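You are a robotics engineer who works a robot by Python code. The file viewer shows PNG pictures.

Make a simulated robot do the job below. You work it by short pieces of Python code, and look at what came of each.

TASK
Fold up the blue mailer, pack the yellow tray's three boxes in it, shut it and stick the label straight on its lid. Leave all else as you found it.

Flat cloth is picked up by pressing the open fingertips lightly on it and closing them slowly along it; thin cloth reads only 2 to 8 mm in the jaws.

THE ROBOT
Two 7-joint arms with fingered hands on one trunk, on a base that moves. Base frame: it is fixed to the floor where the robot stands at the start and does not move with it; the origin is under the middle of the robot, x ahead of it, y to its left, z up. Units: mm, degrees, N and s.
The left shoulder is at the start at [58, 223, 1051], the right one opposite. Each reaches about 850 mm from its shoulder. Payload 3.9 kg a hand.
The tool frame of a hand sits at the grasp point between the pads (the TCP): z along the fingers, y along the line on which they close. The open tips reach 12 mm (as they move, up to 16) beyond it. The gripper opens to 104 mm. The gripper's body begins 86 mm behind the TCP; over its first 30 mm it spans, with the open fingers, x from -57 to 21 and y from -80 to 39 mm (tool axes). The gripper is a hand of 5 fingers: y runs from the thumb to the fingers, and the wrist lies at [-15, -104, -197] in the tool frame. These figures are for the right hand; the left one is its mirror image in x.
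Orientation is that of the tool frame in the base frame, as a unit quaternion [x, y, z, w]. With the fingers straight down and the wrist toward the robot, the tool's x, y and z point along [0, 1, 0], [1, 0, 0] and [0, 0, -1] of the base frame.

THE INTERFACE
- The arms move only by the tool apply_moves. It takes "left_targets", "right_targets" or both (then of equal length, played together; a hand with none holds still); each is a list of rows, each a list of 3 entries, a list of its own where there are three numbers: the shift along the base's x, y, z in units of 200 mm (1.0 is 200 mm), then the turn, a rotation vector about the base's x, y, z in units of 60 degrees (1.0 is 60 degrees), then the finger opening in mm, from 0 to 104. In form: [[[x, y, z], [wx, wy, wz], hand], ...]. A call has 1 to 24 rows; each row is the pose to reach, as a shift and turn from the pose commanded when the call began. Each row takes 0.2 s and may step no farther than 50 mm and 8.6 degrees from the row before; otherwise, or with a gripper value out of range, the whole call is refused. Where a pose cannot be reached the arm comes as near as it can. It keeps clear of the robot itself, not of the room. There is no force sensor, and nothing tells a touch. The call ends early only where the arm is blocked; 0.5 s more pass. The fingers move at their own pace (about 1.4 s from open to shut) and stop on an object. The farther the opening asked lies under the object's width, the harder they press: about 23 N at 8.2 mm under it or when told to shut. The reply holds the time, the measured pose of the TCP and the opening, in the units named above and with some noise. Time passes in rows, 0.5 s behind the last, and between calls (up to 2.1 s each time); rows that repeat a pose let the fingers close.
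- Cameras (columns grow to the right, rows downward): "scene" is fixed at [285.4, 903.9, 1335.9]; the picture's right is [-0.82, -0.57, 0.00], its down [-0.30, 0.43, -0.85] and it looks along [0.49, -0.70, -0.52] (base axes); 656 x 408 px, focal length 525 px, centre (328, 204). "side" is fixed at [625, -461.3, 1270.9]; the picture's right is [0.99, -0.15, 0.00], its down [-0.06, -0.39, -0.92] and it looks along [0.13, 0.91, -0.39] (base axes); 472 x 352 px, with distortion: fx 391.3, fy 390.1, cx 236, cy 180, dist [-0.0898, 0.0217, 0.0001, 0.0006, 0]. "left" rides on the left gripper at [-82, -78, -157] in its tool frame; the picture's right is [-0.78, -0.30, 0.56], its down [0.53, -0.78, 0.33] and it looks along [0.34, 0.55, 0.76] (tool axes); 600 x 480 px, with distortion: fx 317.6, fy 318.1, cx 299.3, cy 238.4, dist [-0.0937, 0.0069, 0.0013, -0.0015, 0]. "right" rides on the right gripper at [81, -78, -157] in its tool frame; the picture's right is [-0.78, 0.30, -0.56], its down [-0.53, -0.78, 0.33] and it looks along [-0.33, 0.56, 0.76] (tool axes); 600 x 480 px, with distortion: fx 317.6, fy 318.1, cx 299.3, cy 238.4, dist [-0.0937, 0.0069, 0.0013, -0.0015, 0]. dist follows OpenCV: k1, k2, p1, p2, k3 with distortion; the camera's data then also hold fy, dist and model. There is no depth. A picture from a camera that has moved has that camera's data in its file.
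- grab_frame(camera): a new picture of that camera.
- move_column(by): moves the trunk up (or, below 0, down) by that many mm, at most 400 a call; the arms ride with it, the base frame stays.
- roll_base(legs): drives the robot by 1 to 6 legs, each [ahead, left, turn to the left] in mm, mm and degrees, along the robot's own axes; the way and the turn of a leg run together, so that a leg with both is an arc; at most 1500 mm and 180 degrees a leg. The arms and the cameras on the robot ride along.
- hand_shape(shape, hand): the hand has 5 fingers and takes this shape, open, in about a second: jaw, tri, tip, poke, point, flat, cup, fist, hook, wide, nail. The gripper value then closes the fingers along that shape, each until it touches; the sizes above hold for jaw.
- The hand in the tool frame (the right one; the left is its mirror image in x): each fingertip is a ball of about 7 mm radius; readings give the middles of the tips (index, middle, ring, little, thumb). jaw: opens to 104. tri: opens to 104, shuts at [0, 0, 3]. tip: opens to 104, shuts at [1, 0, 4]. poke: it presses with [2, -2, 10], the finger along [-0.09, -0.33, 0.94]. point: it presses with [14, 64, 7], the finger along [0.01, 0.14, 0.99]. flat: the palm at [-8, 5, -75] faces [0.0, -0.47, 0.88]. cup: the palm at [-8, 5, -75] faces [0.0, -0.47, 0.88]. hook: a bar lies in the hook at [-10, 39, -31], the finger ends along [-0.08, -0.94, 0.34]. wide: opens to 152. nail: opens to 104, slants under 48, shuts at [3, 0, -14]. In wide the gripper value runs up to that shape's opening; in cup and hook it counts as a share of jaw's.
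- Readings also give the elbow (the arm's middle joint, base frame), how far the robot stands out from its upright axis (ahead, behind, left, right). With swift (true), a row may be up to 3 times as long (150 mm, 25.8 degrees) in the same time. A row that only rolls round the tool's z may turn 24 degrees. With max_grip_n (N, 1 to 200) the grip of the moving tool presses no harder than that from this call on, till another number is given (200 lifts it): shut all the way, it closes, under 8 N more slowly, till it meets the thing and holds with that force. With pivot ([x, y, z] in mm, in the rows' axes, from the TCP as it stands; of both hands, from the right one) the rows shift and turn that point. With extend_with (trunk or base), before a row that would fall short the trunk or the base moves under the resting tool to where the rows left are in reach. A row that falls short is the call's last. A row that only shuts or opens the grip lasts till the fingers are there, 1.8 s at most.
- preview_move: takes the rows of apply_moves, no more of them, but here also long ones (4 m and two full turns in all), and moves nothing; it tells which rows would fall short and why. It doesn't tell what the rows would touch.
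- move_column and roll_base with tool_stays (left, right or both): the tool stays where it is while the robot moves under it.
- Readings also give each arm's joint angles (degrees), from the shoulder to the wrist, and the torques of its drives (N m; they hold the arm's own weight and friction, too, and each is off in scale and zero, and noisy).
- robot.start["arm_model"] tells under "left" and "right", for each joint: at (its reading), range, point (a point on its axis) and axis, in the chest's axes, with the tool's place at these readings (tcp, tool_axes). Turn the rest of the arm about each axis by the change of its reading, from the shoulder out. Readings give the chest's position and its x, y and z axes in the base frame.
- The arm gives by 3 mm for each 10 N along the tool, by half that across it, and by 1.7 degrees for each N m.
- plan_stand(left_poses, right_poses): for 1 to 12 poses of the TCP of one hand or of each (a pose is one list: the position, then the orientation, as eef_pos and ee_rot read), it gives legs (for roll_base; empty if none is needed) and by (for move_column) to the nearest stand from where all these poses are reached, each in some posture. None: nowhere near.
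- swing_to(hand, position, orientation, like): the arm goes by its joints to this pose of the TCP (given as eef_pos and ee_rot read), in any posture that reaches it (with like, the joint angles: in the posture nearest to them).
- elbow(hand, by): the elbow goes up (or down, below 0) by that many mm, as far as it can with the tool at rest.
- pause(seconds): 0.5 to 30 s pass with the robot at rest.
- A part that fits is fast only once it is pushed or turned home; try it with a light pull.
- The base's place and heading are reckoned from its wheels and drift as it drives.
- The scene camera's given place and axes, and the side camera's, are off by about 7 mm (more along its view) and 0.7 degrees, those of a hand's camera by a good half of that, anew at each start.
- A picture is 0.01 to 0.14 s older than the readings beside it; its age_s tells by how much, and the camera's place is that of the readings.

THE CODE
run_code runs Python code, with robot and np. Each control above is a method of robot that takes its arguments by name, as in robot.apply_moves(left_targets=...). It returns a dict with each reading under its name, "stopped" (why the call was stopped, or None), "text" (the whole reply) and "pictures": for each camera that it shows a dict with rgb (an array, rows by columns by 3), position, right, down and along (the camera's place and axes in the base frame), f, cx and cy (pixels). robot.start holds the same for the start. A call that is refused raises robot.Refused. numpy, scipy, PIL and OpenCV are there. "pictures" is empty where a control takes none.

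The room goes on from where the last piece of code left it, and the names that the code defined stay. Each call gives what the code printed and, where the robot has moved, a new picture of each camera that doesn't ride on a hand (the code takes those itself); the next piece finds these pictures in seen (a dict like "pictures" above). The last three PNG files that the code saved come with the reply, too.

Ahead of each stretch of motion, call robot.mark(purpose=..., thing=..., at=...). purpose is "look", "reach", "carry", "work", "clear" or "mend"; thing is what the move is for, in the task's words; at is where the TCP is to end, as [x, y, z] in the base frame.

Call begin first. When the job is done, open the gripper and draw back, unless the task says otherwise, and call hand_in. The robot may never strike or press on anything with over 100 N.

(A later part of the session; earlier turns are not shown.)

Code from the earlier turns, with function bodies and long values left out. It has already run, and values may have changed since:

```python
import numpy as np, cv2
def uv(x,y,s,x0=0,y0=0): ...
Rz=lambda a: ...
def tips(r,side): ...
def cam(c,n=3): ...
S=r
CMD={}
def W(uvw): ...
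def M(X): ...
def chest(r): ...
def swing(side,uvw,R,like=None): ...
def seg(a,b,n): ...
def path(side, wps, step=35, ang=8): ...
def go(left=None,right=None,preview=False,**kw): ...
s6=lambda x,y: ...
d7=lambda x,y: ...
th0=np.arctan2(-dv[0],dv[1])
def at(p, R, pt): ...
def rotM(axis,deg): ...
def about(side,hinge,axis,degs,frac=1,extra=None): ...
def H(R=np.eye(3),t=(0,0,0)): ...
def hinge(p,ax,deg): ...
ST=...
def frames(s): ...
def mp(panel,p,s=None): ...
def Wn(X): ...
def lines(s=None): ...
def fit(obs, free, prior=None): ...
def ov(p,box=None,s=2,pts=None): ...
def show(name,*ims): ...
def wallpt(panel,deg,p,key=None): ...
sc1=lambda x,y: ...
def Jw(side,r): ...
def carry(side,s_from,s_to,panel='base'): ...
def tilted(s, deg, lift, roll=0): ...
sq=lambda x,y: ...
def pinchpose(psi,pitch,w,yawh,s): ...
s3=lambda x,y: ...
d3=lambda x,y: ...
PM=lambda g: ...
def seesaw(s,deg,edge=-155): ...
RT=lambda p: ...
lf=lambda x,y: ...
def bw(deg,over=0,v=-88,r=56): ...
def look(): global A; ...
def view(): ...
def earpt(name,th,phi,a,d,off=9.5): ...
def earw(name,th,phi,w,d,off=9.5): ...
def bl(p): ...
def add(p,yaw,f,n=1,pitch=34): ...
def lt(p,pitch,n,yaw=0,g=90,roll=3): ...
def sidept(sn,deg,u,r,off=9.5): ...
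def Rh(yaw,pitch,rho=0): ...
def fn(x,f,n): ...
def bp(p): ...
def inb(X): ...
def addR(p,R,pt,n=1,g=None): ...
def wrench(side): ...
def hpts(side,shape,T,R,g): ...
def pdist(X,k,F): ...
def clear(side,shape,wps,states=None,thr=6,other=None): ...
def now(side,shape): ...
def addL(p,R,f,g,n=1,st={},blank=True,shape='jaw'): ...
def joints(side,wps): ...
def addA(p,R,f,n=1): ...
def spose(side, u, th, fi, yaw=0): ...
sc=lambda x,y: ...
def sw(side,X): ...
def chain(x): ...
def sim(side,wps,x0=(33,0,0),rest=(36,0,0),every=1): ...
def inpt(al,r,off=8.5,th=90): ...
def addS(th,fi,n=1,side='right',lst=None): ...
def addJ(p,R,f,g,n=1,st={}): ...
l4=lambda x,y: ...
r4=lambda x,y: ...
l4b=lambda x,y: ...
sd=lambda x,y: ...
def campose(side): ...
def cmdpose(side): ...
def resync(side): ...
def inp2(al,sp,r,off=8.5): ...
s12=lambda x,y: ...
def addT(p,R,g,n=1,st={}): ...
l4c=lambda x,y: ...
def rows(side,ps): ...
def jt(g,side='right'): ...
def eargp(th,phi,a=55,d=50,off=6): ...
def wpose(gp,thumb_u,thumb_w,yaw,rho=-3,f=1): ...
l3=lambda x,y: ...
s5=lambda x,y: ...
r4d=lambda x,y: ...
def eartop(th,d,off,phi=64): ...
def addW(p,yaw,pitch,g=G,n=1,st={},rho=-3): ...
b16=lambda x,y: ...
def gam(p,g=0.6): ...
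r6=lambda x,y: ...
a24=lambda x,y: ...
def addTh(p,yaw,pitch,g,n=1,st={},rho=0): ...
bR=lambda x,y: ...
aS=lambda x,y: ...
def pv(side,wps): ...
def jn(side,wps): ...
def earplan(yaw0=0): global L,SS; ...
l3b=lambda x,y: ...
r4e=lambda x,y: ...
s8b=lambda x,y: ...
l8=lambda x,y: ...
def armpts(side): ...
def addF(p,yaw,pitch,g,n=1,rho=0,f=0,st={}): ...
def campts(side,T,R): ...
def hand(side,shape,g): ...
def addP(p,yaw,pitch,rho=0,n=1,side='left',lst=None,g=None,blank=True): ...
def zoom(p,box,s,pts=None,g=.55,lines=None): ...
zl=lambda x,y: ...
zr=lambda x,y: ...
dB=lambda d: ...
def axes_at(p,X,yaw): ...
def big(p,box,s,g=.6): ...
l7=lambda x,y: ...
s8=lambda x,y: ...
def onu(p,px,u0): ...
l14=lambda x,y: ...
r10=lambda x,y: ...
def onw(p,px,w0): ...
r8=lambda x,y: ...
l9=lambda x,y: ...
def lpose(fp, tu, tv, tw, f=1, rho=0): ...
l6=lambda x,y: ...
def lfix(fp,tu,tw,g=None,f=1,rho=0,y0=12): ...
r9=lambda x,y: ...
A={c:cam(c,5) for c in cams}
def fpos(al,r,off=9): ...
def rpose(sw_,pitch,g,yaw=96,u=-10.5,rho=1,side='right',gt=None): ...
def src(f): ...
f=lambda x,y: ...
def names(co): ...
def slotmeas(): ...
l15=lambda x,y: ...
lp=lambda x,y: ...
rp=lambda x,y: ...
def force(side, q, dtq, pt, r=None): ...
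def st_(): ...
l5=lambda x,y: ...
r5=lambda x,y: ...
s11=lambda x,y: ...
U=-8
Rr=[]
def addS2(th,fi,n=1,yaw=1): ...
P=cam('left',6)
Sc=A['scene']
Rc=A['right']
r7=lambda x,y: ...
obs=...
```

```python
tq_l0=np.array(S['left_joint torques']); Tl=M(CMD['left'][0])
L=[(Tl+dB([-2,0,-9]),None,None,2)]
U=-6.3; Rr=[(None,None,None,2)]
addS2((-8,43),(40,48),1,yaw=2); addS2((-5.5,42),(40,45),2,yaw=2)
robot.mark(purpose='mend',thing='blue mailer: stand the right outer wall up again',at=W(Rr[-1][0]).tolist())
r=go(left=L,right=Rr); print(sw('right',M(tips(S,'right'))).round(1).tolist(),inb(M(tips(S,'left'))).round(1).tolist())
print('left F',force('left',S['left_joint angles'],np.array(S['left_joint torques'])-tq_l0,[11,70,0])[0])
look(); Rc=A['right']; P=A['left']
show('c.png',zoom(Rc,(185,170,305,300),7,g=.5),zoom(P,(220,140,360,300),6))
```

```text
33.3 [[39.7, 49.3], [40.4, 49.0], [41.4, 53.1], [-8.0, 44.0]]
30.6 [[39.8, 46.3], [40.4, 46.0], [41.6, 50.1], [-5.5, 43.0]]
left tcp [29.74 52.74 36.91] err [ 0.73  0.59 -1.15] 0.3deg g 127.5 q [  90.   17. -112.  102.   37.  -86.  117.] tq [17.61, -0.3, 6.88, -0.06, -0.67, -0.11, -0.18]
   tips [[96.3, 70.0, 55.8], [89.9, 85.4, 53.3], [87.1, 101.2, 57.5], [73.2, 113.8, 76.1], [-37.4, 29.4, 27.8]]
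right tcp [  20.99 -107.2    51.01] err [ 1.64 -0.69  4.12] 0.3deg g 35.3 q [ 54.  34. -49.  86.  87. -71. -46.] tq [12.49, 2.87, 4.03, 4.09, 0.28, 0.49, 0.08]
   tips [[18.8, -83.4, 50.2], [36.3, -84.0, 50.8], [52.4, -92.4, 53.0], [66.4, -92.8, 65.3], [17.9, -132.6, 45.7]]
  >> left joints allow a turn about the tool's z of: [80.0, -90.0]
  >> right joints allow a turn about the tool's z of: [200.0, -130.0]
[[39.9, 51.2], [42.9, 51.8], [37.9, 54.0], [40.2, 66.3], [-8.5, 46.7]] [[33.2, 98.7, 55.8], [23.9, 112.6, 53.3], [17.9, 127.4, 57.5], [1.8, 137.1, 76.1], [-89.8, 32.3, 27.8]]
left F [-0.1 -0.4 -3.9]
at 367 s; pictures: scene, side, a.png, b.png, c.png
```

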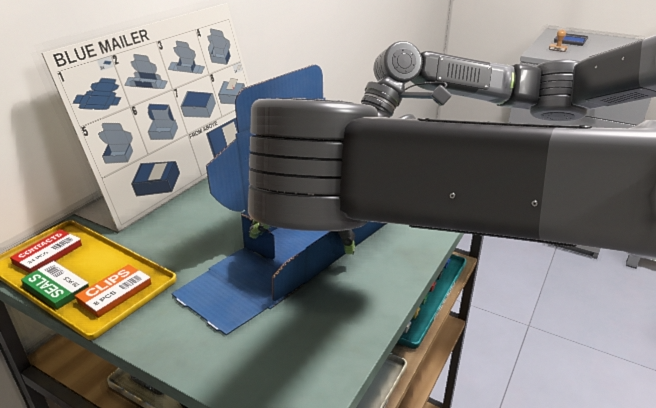

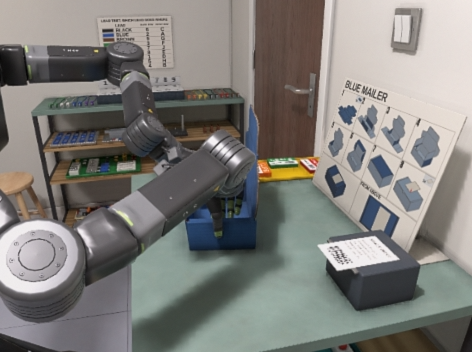

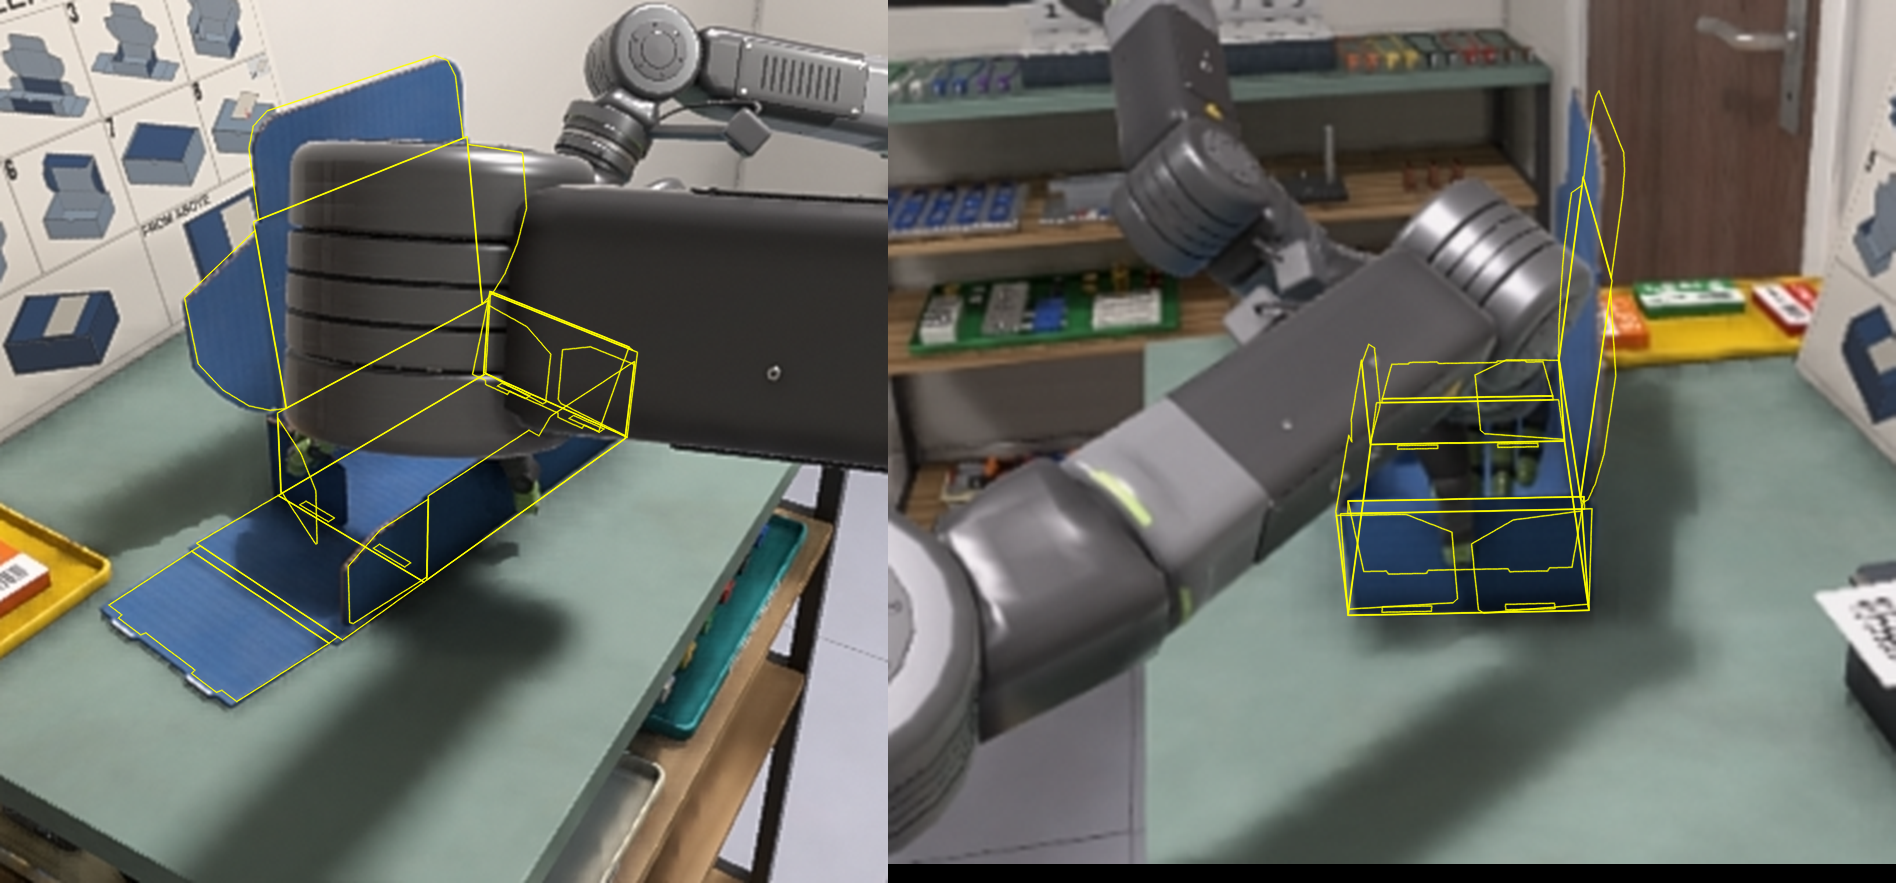

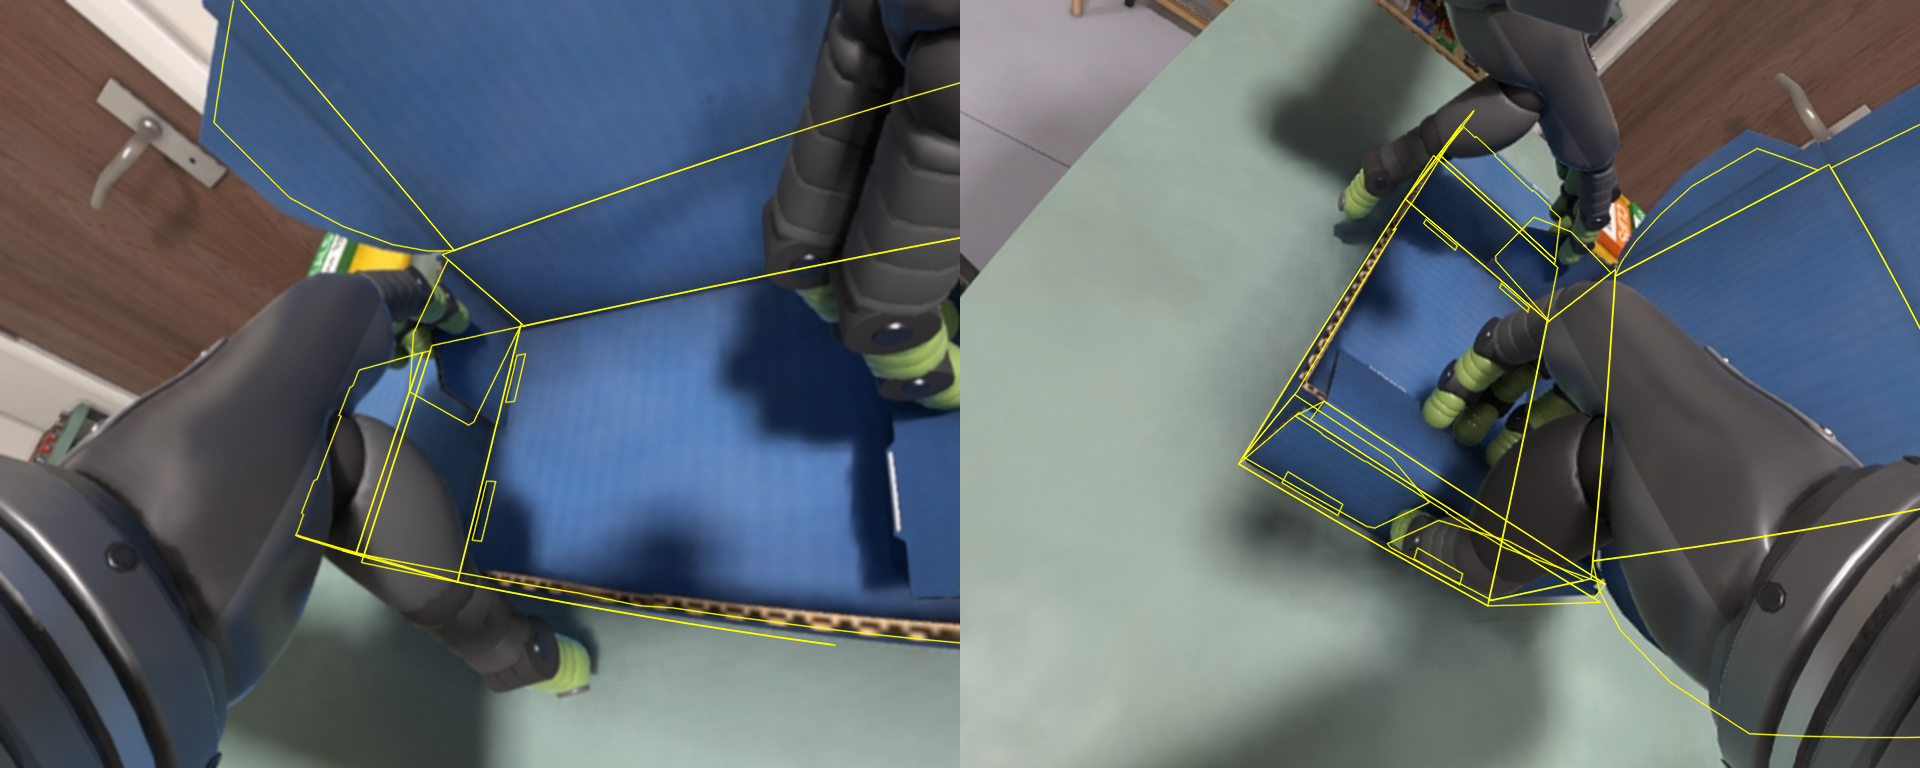

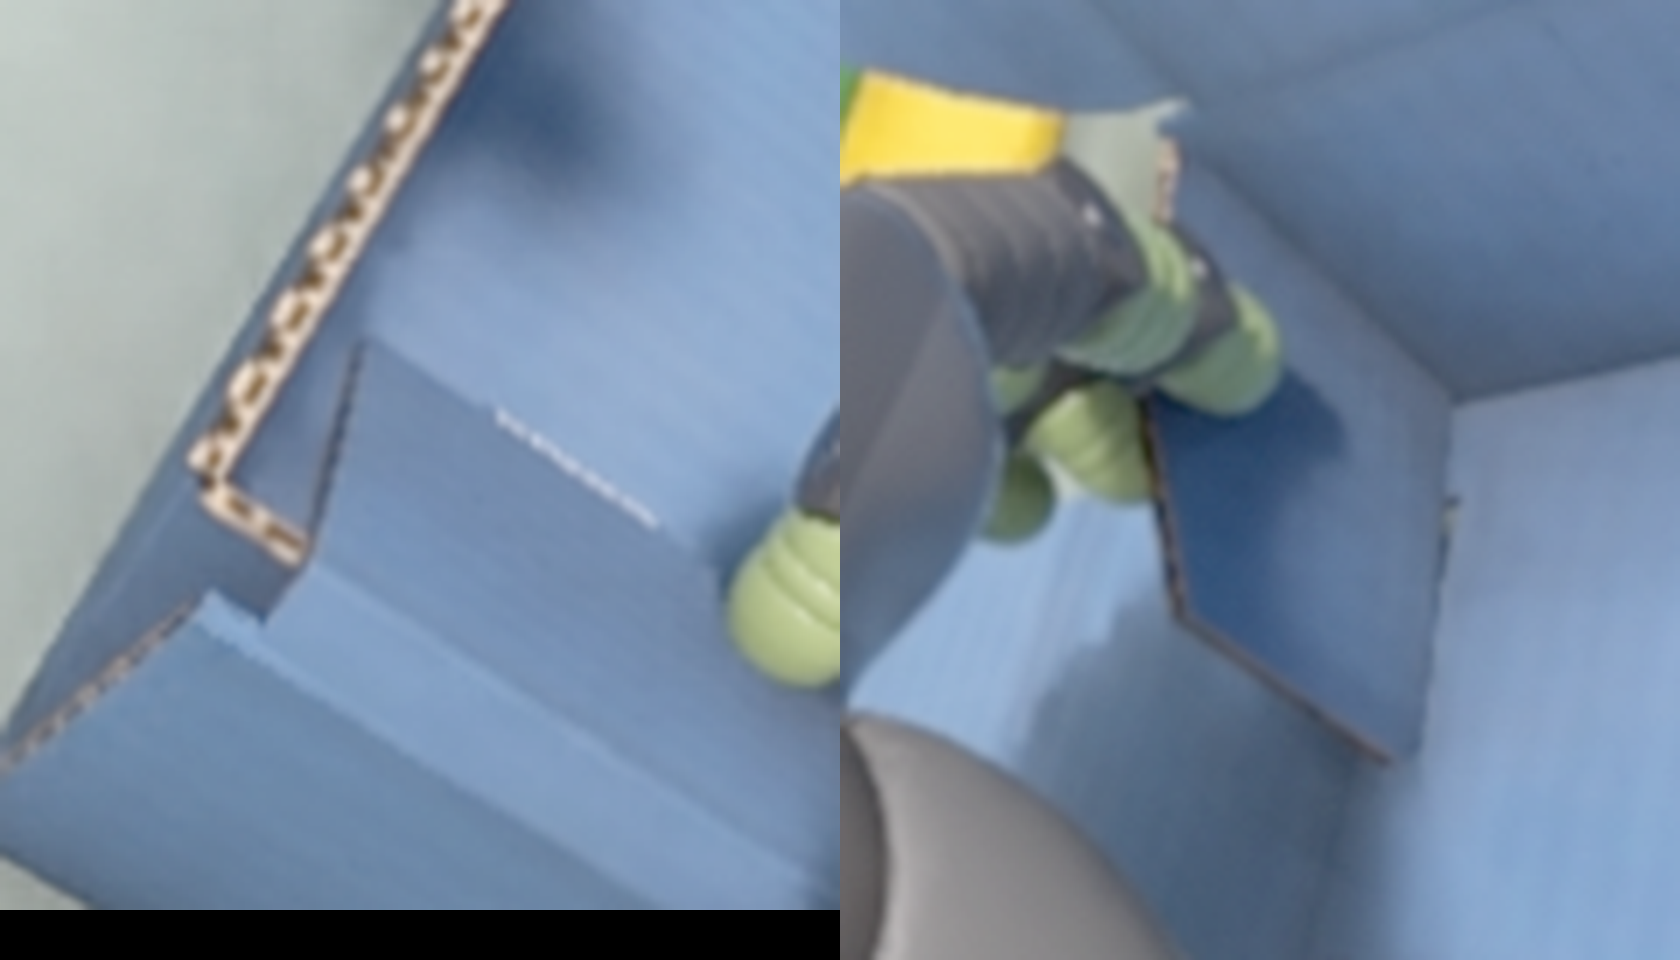

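```python
U=-6.0; Rr=[]
addS2((-9,46),(42.5,49),1,yaw=2); addS2((-9,46),(39,43),2,yaw=2); addS2((-8.5,44),(34,37),2,yaw=2); addS2((-8,41),(29,33),2,yaw=2)
# let the opening lag one row behind the arm
ps_=path('right',Rr); gs=[37.0]+[p_[2] for p_ in ps_]
Rr=[(M(p_[0]),p_[1],g_,1) for p_,g_ in zip(ps_,gs)]+[(None,None,gs[-1],1)]; print(np.round(gs,1))
clear('right','jaw',Rr[:-1],None,thr=3)
robot.mark(purpose='work',thing='blue mailer: roll the right inner wall down over the ears',at=W(Rr[-2][0]).tolist())
r=go(right=Rr); print(sw('right',M(tips(S,'right'))).round(1).tolist(),inb(M(tips(S,'left'))).round(1).tolist())
look(); Rc=A['right']; P=A['left']
show('c.png',zoom(Rc,(185,170,305,300),7,g=.5),zoom(P,(220,140,360,300),6))
```

```text
36.6 [[42.2, 50.4], [42.9, 50.0], [44.1, 54.1], [-9.0, 47.0]]
33.1 [[38.8, 44.3], [39.4, 44.0], [41.1, 48.0], [-9.0, 47.0]]
28.1 [[33.8, 38.3], [34.4, 38.0], [36.5, 41.8], [-8.5, 45.0]]
22.9 [[28.8, 34.2], [29.4, 34.0], [31.6, 37.8], [-8.0, 42.0]]
[37.  36.6 34.8 33.1 30.6 28.1 25.5 22.9]
0 wp 0 {'earRF': (-0.1, 't2'), 'outR': (-6.0, 't2'), 'spR': (-0.9, 't2')}
1 wp 1 {'earRF': (2.6, 't2'), 'outR': (-3.5, 't2'), 'spR': (-0.6, 't2')}
2 wp 2 {'outR': (-3.1, 't2'), 'spR': (-1.8, 't2')}
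3 wp 3 {'outR': (-3.0, 't2'), 'spR': (-2.5, 't2')}
4 wp 4 {'outR': (-4.0, 't2'), 'spR': (-3.4, 't2'), 'earRF': (2.9, 't2')}
5 wp 5 {'earRF': (2.7, 't2'), 'outR': (-4.4, 't2'), 'spR': (-3.8, 't2'), 'inR': (2.7, 't2')}
6 wp 6 {'earRF': (2.4, 't2'), 'outR': (-4.8, 't2'), 'spR': (-4.7, 't2'), 'inR': (2.1, 't2')}
left tcp [30.11 52.31 37.51] err [ 1.1   0.16 -0.55] 0.5deg g 128.2 q [  90.   16. -112.  102.   37.  -86.  117.] tq [18.42, -0.73, 6.87, 0.42, -0.74, -0.37, -0.2]
   tips [[96.4, 69.0, 55.6], [92.6, 85.1, 55.3], [87.5, 100.8, 57.8], [73.6, 113.5, 76.4], [-37.1, 29.0, 28.6]]
right tcp [  19.55 -106.47   51.31] err [ 0.95  5.83 11.07] 1.5deg g 38.1 q [ 62.  30. -56.  84.  78. -80. -38.] tq [7.6, 5.66, -0.03, 0.73, -1.71, -1.51, -0.09]
   tips [[17.2, -83.1, 44.4], [34.4, -83.7, 44.3], [50.3, -91.4, 48.1], [66.3, -89.1, 59.9], [16.1, -131.9, 51.7]]
  >> right joints allow a turn about the tool's z of: [100.0, -120.0]
[[40.0, 45.4], [42.7, 45.3], [38.4, 49.1], [43.9, 60.9], [-8.1, 52.7]] [[33.5, 97.8, 55.6], [26.5, 112.8, 55.3], [18.4, 127.1, 57.8], [2.3, 136.8, 76.4], [-89.4, 32.0, 28.6]]
at 369 s; pictures: scene, side, a.png, b.png, c.png
```

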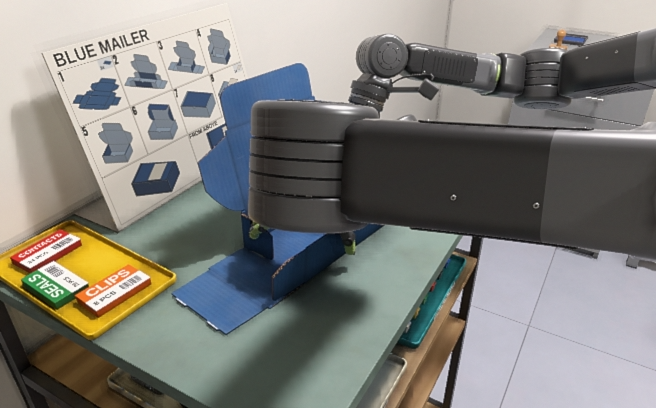

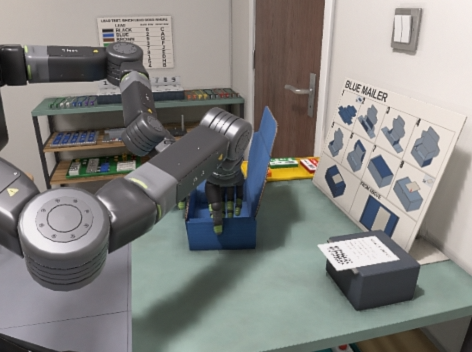

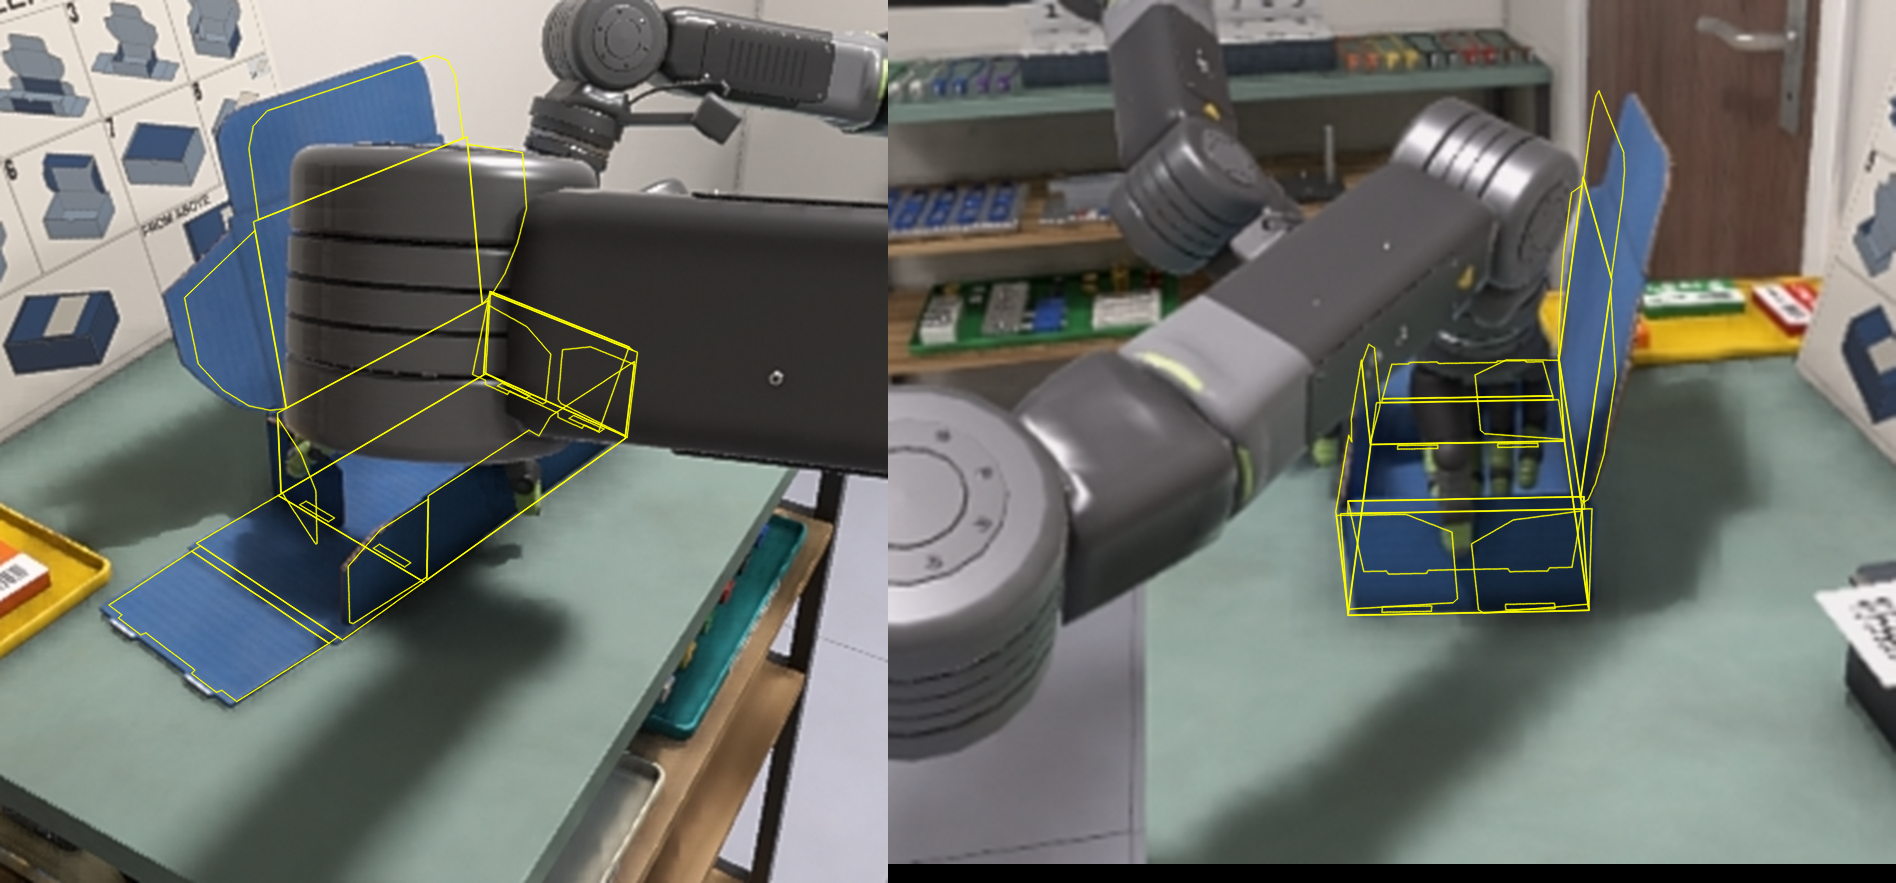

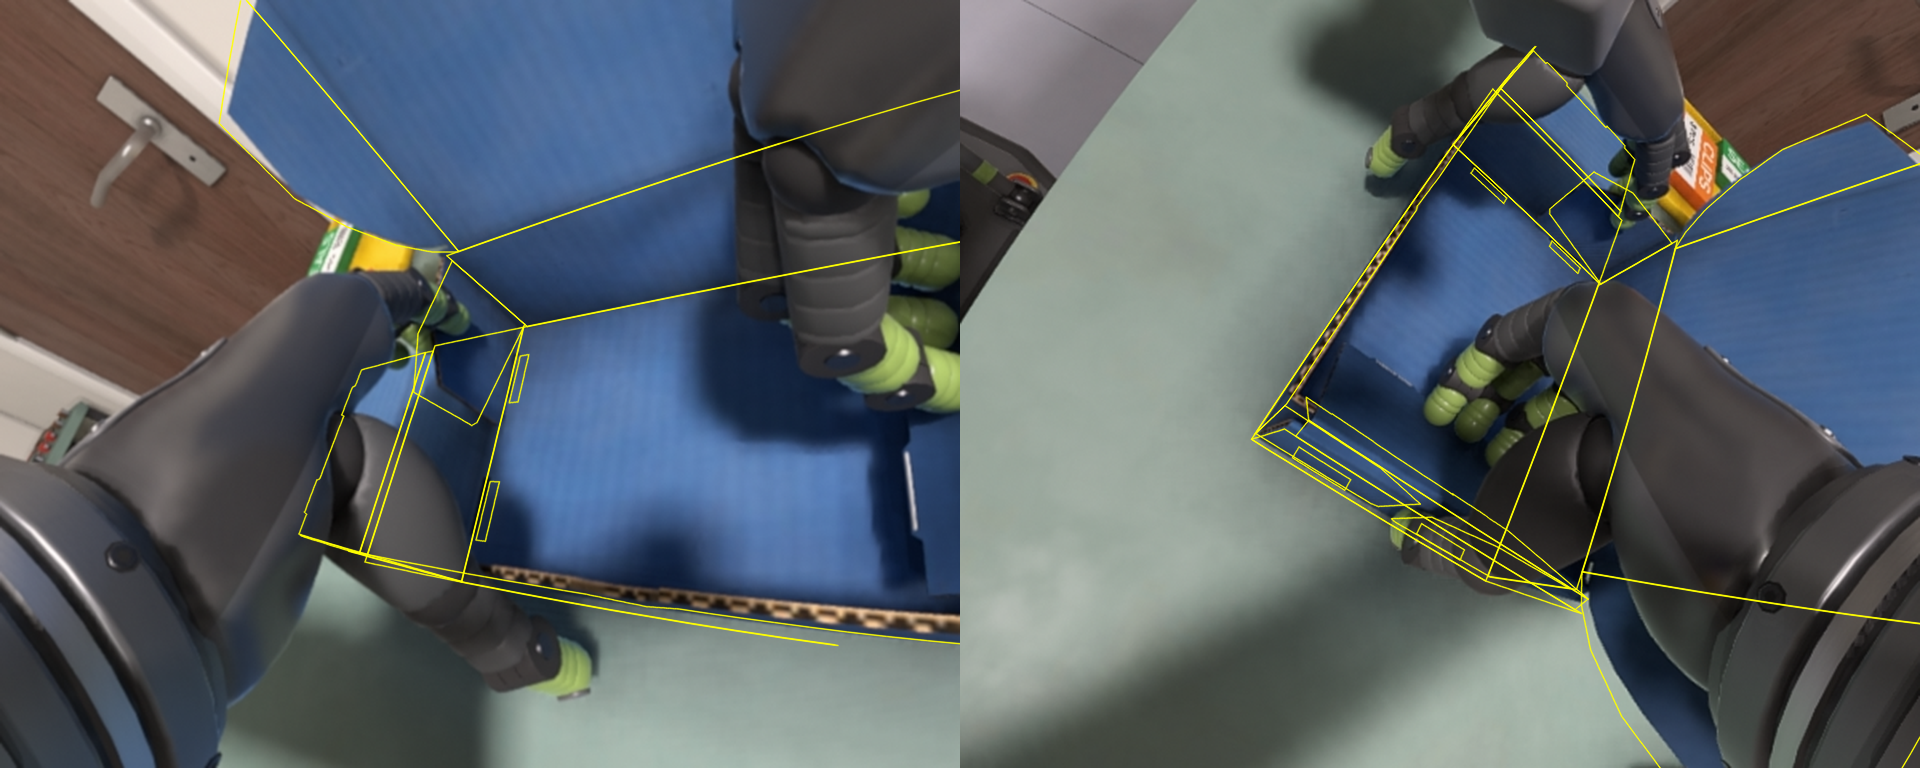

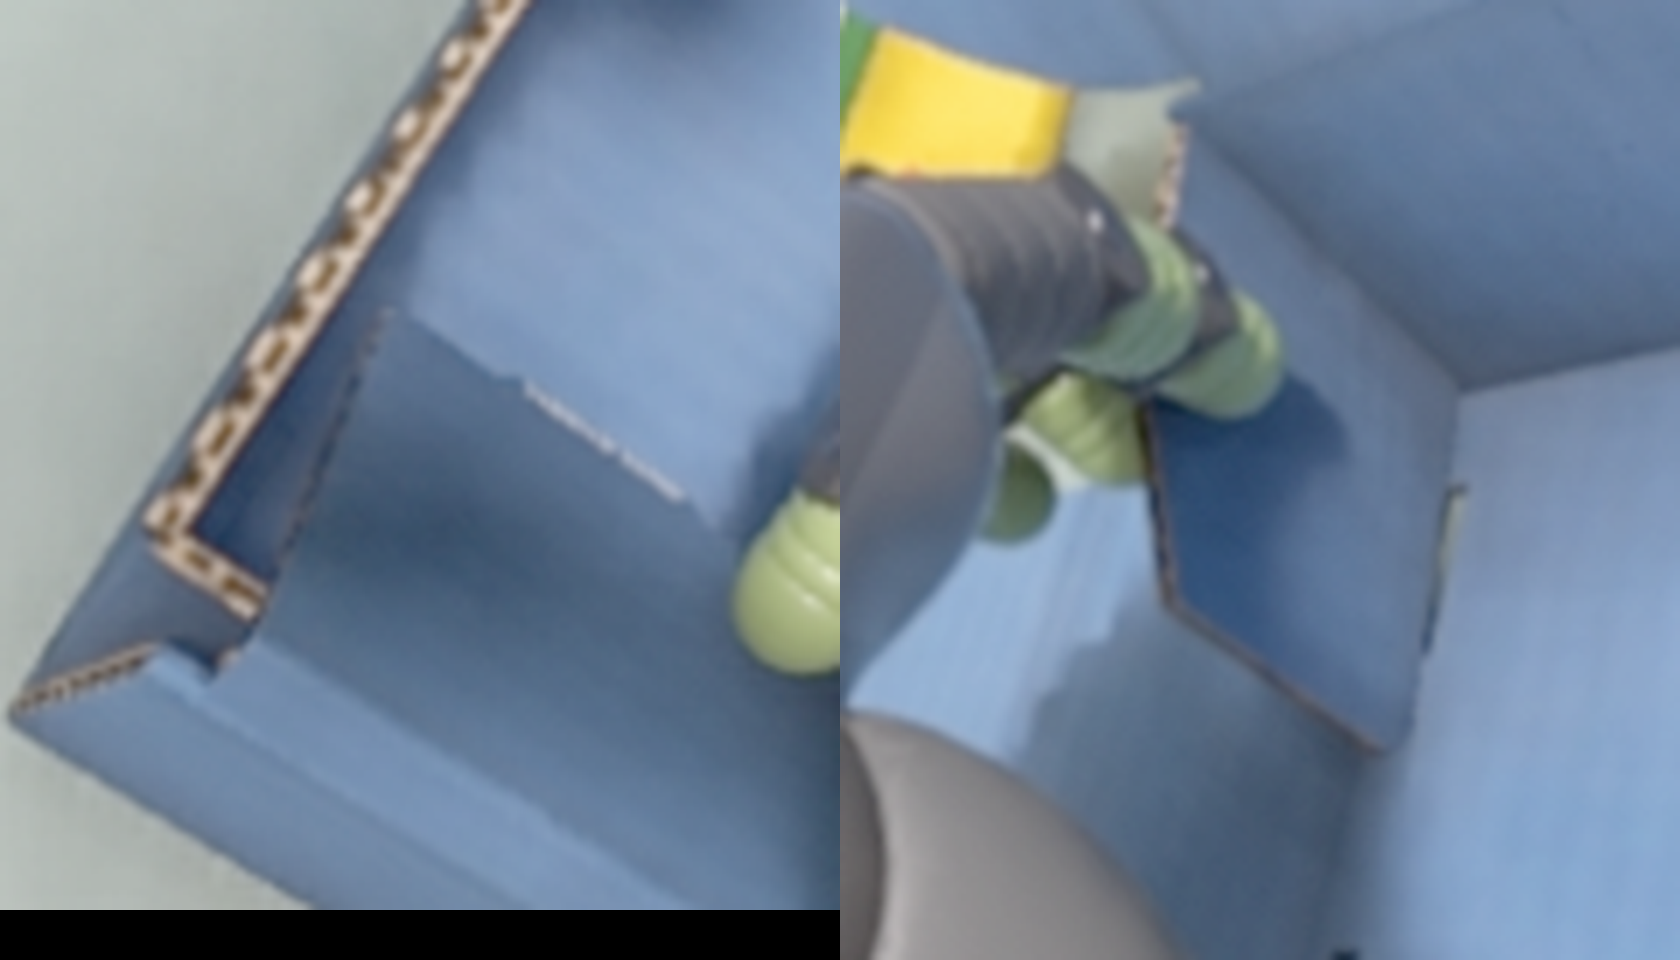

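```python
U=-6.0; Rr=[]
addS2((-8,51),(43,49),2,yaw=1); addS2((-8,50),(47,54),1,yaw=1)
Tl=M(CMD['left'][0]); L=[(None,None,None,2),(Tl+dB([6,1,2]),None,None,2)]
robot.mark(purpose='mend',thing='blue mailer: free the right inner wall from the back wall',at=W(Rr[-1][0]).tolist())
r=go(left=L,right=Rr); print(sw('right',M(tips(S,'right'))).round(1).tolist(),inb(M(tips(S,'left'))).round(1).tolist())
look(); Rc=A['right']; P=A['left']; Sd=cam('side',8)
show('c.png',zoom(Rc,(185,170,305,300),6,g=.5),zoom(P,(220,140,360,300),5),zoom(Sd,(225,190,275,260),10,g=.5))
```

```text
36.0 [[42.9, 50.3], [43.2, 50.0], [44.5, 54.0], [-8.0, 52.0]]
40.1 [[46.9, 55.4], [47.2, 55.0], [48.1, 59.1], [-8.0, 51.0]]
left tcp [34.73 52.41 40.61] err [-0.36  0.48  0.55] 0.3deg g 126.4 q [  91.   16. -112.  101.   38.  -86.  117.] tq [17.76, -1.5, 7.23, 0.37, -0.65, -0.16, -0.16]
   tips [[102.1, 68.5, 58.0], [96.1, 85.8, 56.2], [92.2, 100.7, 61.2], [78.3, 113.4, 79.8], [-31.9, 29.3, 32.2]]
right tcp [  20.23 -104.42   55.31] err [-0.18  0.   -0.03] 0.4deg g 37.8 q [ 55.  35. -50.  87.  87. -71. -44.] tq [15.69, 3.55, 5.64, 4.92, 0.66, 0.69, 0.15]
   tips [[18.8, -78.2, 53.4], [35.9, -80.9, 53.5], [50.1, -88.6, 57.3], [67.0, -88.8, 68.9], [16.1, -126.9, 49.5]]
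  >> left joints allow a turn about the tool's z of: [80.0, -90.0]
  >> right joints allow a turn about the tool's z of: [200.0, -130.0]
[[45.0, 54.4], [45.8, 54.5], [41.1, 58.3], [44.3, 69.9], [-3.2, 50.5]] [[39.1, 98.5, 58.0], [29.8, 114.2, 56.2], [23.0, 128.0, 61.2], [6.9, 137.6, 79.8], [-84.3, 33.3, 32.2]]
at 371 s; pictures: scene, side, a.png, b.png, c.png
```

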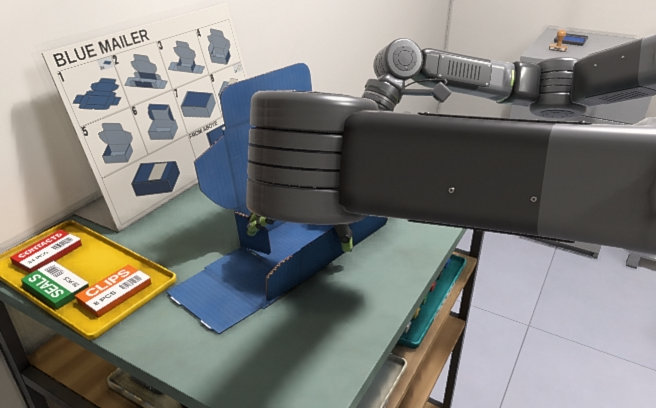

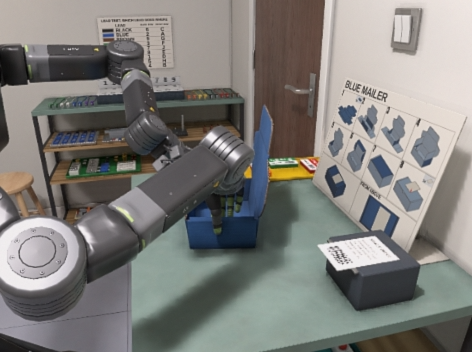

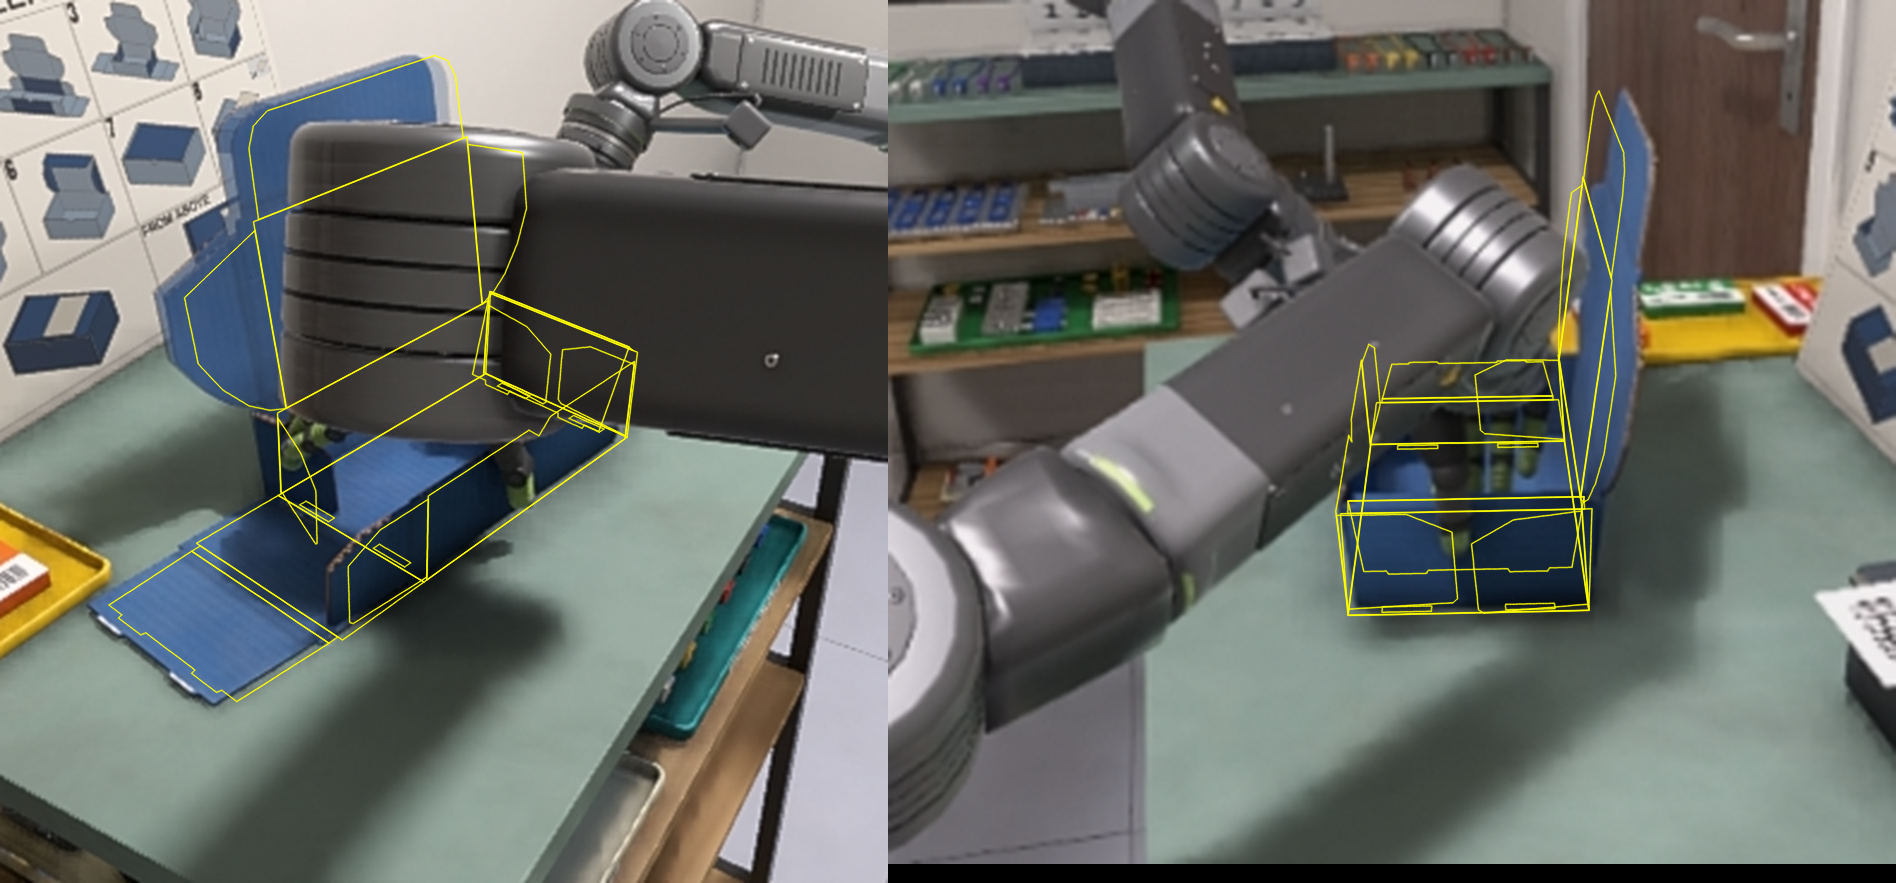

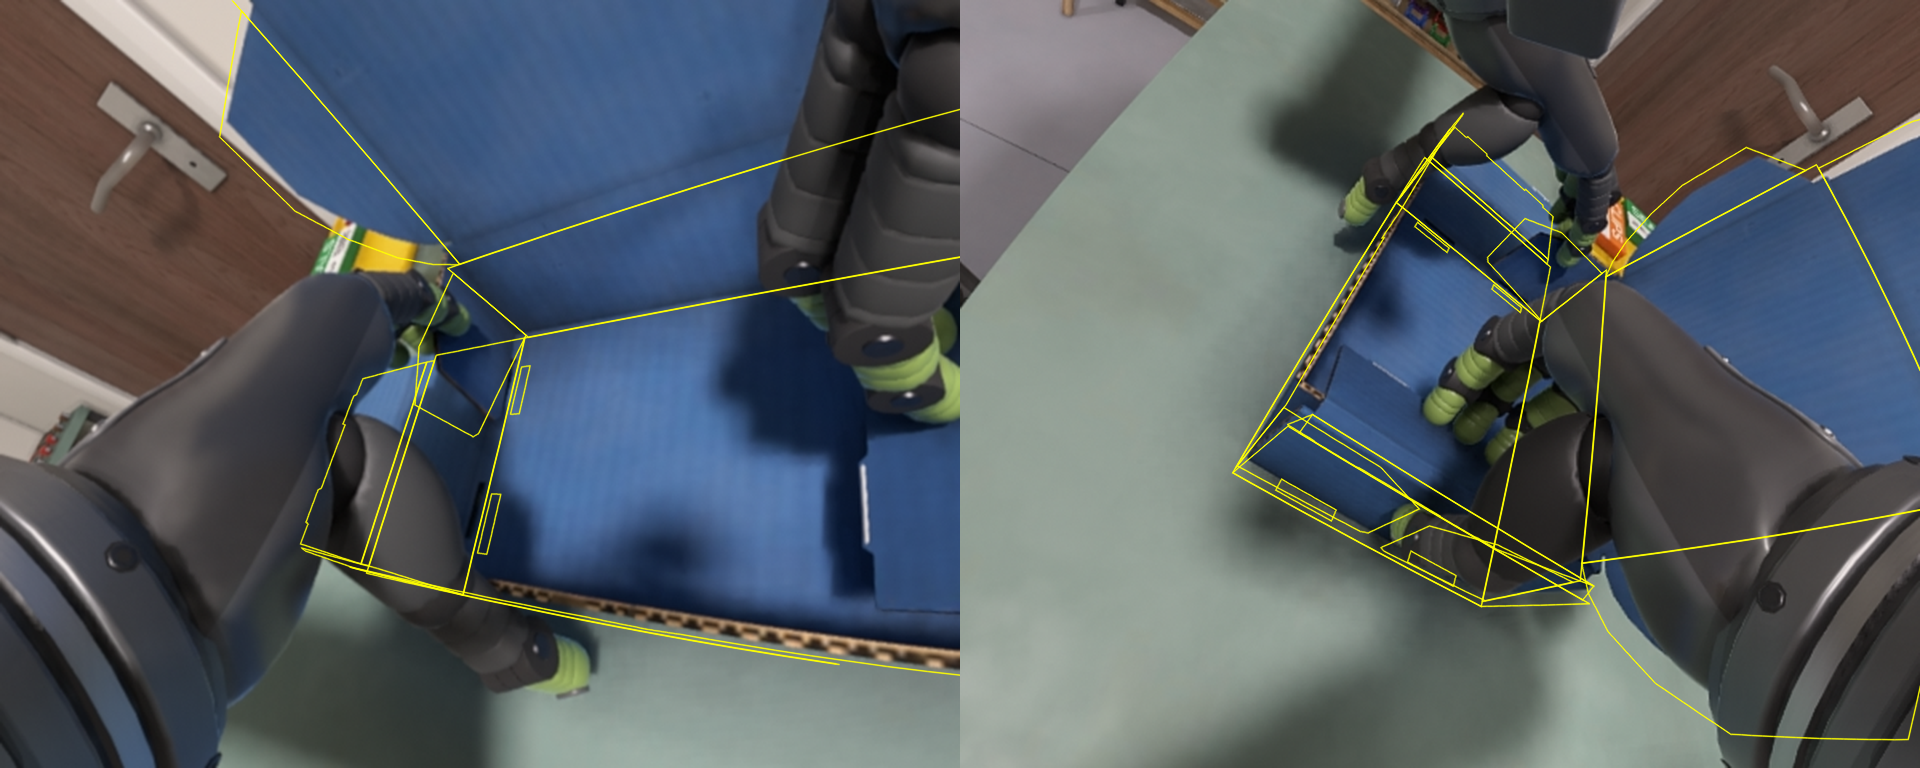

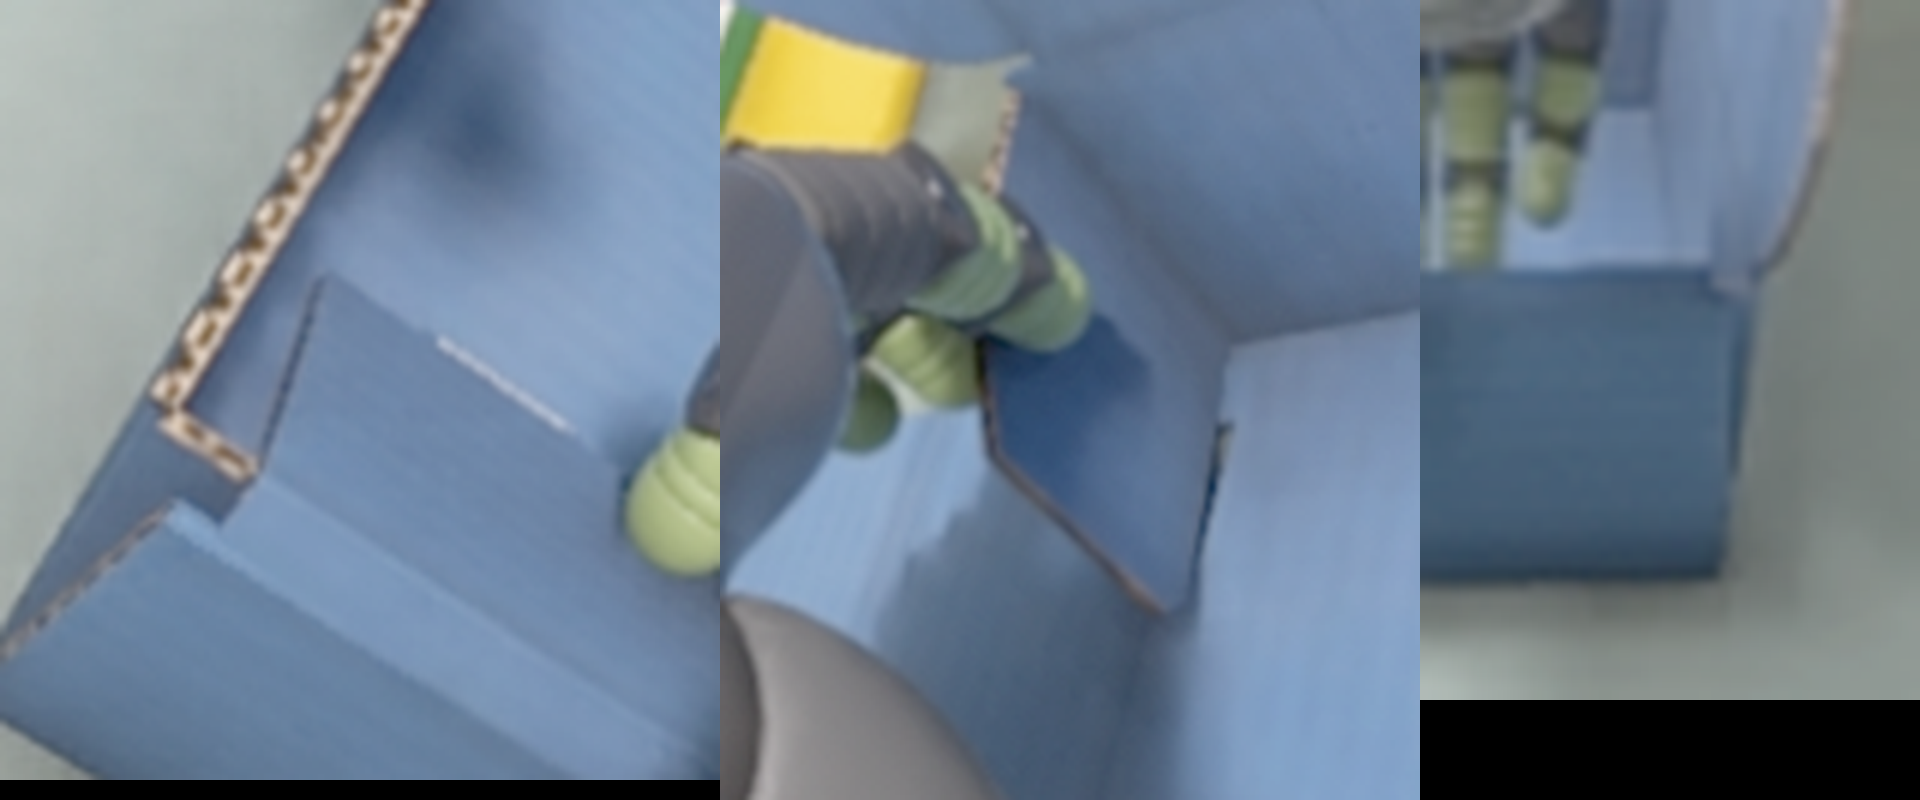

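```python
ST['v']-=6; ST.update(back=86,lid=-3); U=-6.0; Rr=[]
addS2((-6,48),(45,50),2,yaw=1); addS2((-9,46),(39,43),2,yaw=1); addS2((-8.5,43),(34,37),2,yaw=1); addS2((-8,39),(29,33),2,yaw=1)
ps_=path('right',Rr); gs=[40.0]+[p_[2] for p_ in ps_]
Rr=[(M(p_[0]),p_[1],g_,1) for p_,g_ in zip(ps_,gs)]+[(None,None,gs[-1],1)]; print(np.round(gs,1))
Tl=M(CMD['left'][0]); L=[(Tl+dB([-3,-8,0]),None,None,4)]
robot.mark(purpose='work',thing='blue mailer: roll the right inner wall down over the ears',at=W(Rr[-2][0]).tolist())
r=go(left=L,right=Rr); print(sw('right',M(tips(S,'right'))).round(1).tolist(),inb(M(tips(S,'left'))).round(1).tolist())
look(); Rc=A['right']; P=A['left']; Sd=cam('side',8)
show('c.png',zoom(Rc,(185,170,305,300),6,g=.5),zoom(P,(220,140,360,300),5),zoom(Sd,(225,190,275,260),10,g=.5))
```

```text
36.0 [[44.9, 51.3], [45.2, 51.0], [46.2, 55.1], [-6.0, 49.0]]
33.1 [[38.9, 44.3], [39.2, 44.0], [40.6, 48.0], [-9.0, 47.0]]
27.9 [[33.9, 38.3], [34.2, 38.0], [35.9, 41.9], [-8.5, 44.0]]
22.5 [[28.9, 34.2], [29.2, 34.0], [31.0, 37.8], [-8.0, 40.0]]
[40.  38.1 36.  34.6 33.1 30.5 27.9 25.2 22.5]
left tcp [29.21 44.15 40.21] err [-1.35 -0.54  0.15] 0.4deg g 127.8 q [  90.   15. -112.  101.   38.  -87.  117.] tq [18.18, -0.95, 6.41, 0.11, -0.71, -0.19, -0.22]
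   tips [[94.9, 61.0, 58.4], [90.5, 77.6, 55.8], [86.6, 92.4, 60.8], [72.8, 105.2, 79.4], [-38.4, 20.6, 30.5]]
right tcp [  18.48 -117.82   39.41] err [-0.43  0.71  0.11] 0.0deg g 21.1 q [ 60.  32. -56.  85.  79. -77. -38.] tq [15.36, 2.31, 5.39, 5.08, 0.41, 0.65, 0.12]
   tips [[15.1, -101.8, 34.8], [32.4, -103.6, 33.8], [47.8, -107.2, 37.1], [62.4, -109.1, 49.6], [16.6, -131.9, 39.1]]
  >> left joints allow a turn about the tool's z of: [80.0, -90.0]
  >> right joints allow a turn about the tool's z of: [100.0, -130.0]
[[27.1, 35.8], [28.7, 34.8], [28.3, 38.1], [29.4, 50.6], [-2.1, 40.1]] [[32.4, 95.5, 58.4], [24.8, 110.9, 55.8], [18.0, 124.7, 60.8], [1.9, 134.4, 79.4], [-90.2, 29.4, 30.5]]
at 374 s; pictures: scene, side, a.png, b.png, c.png
```

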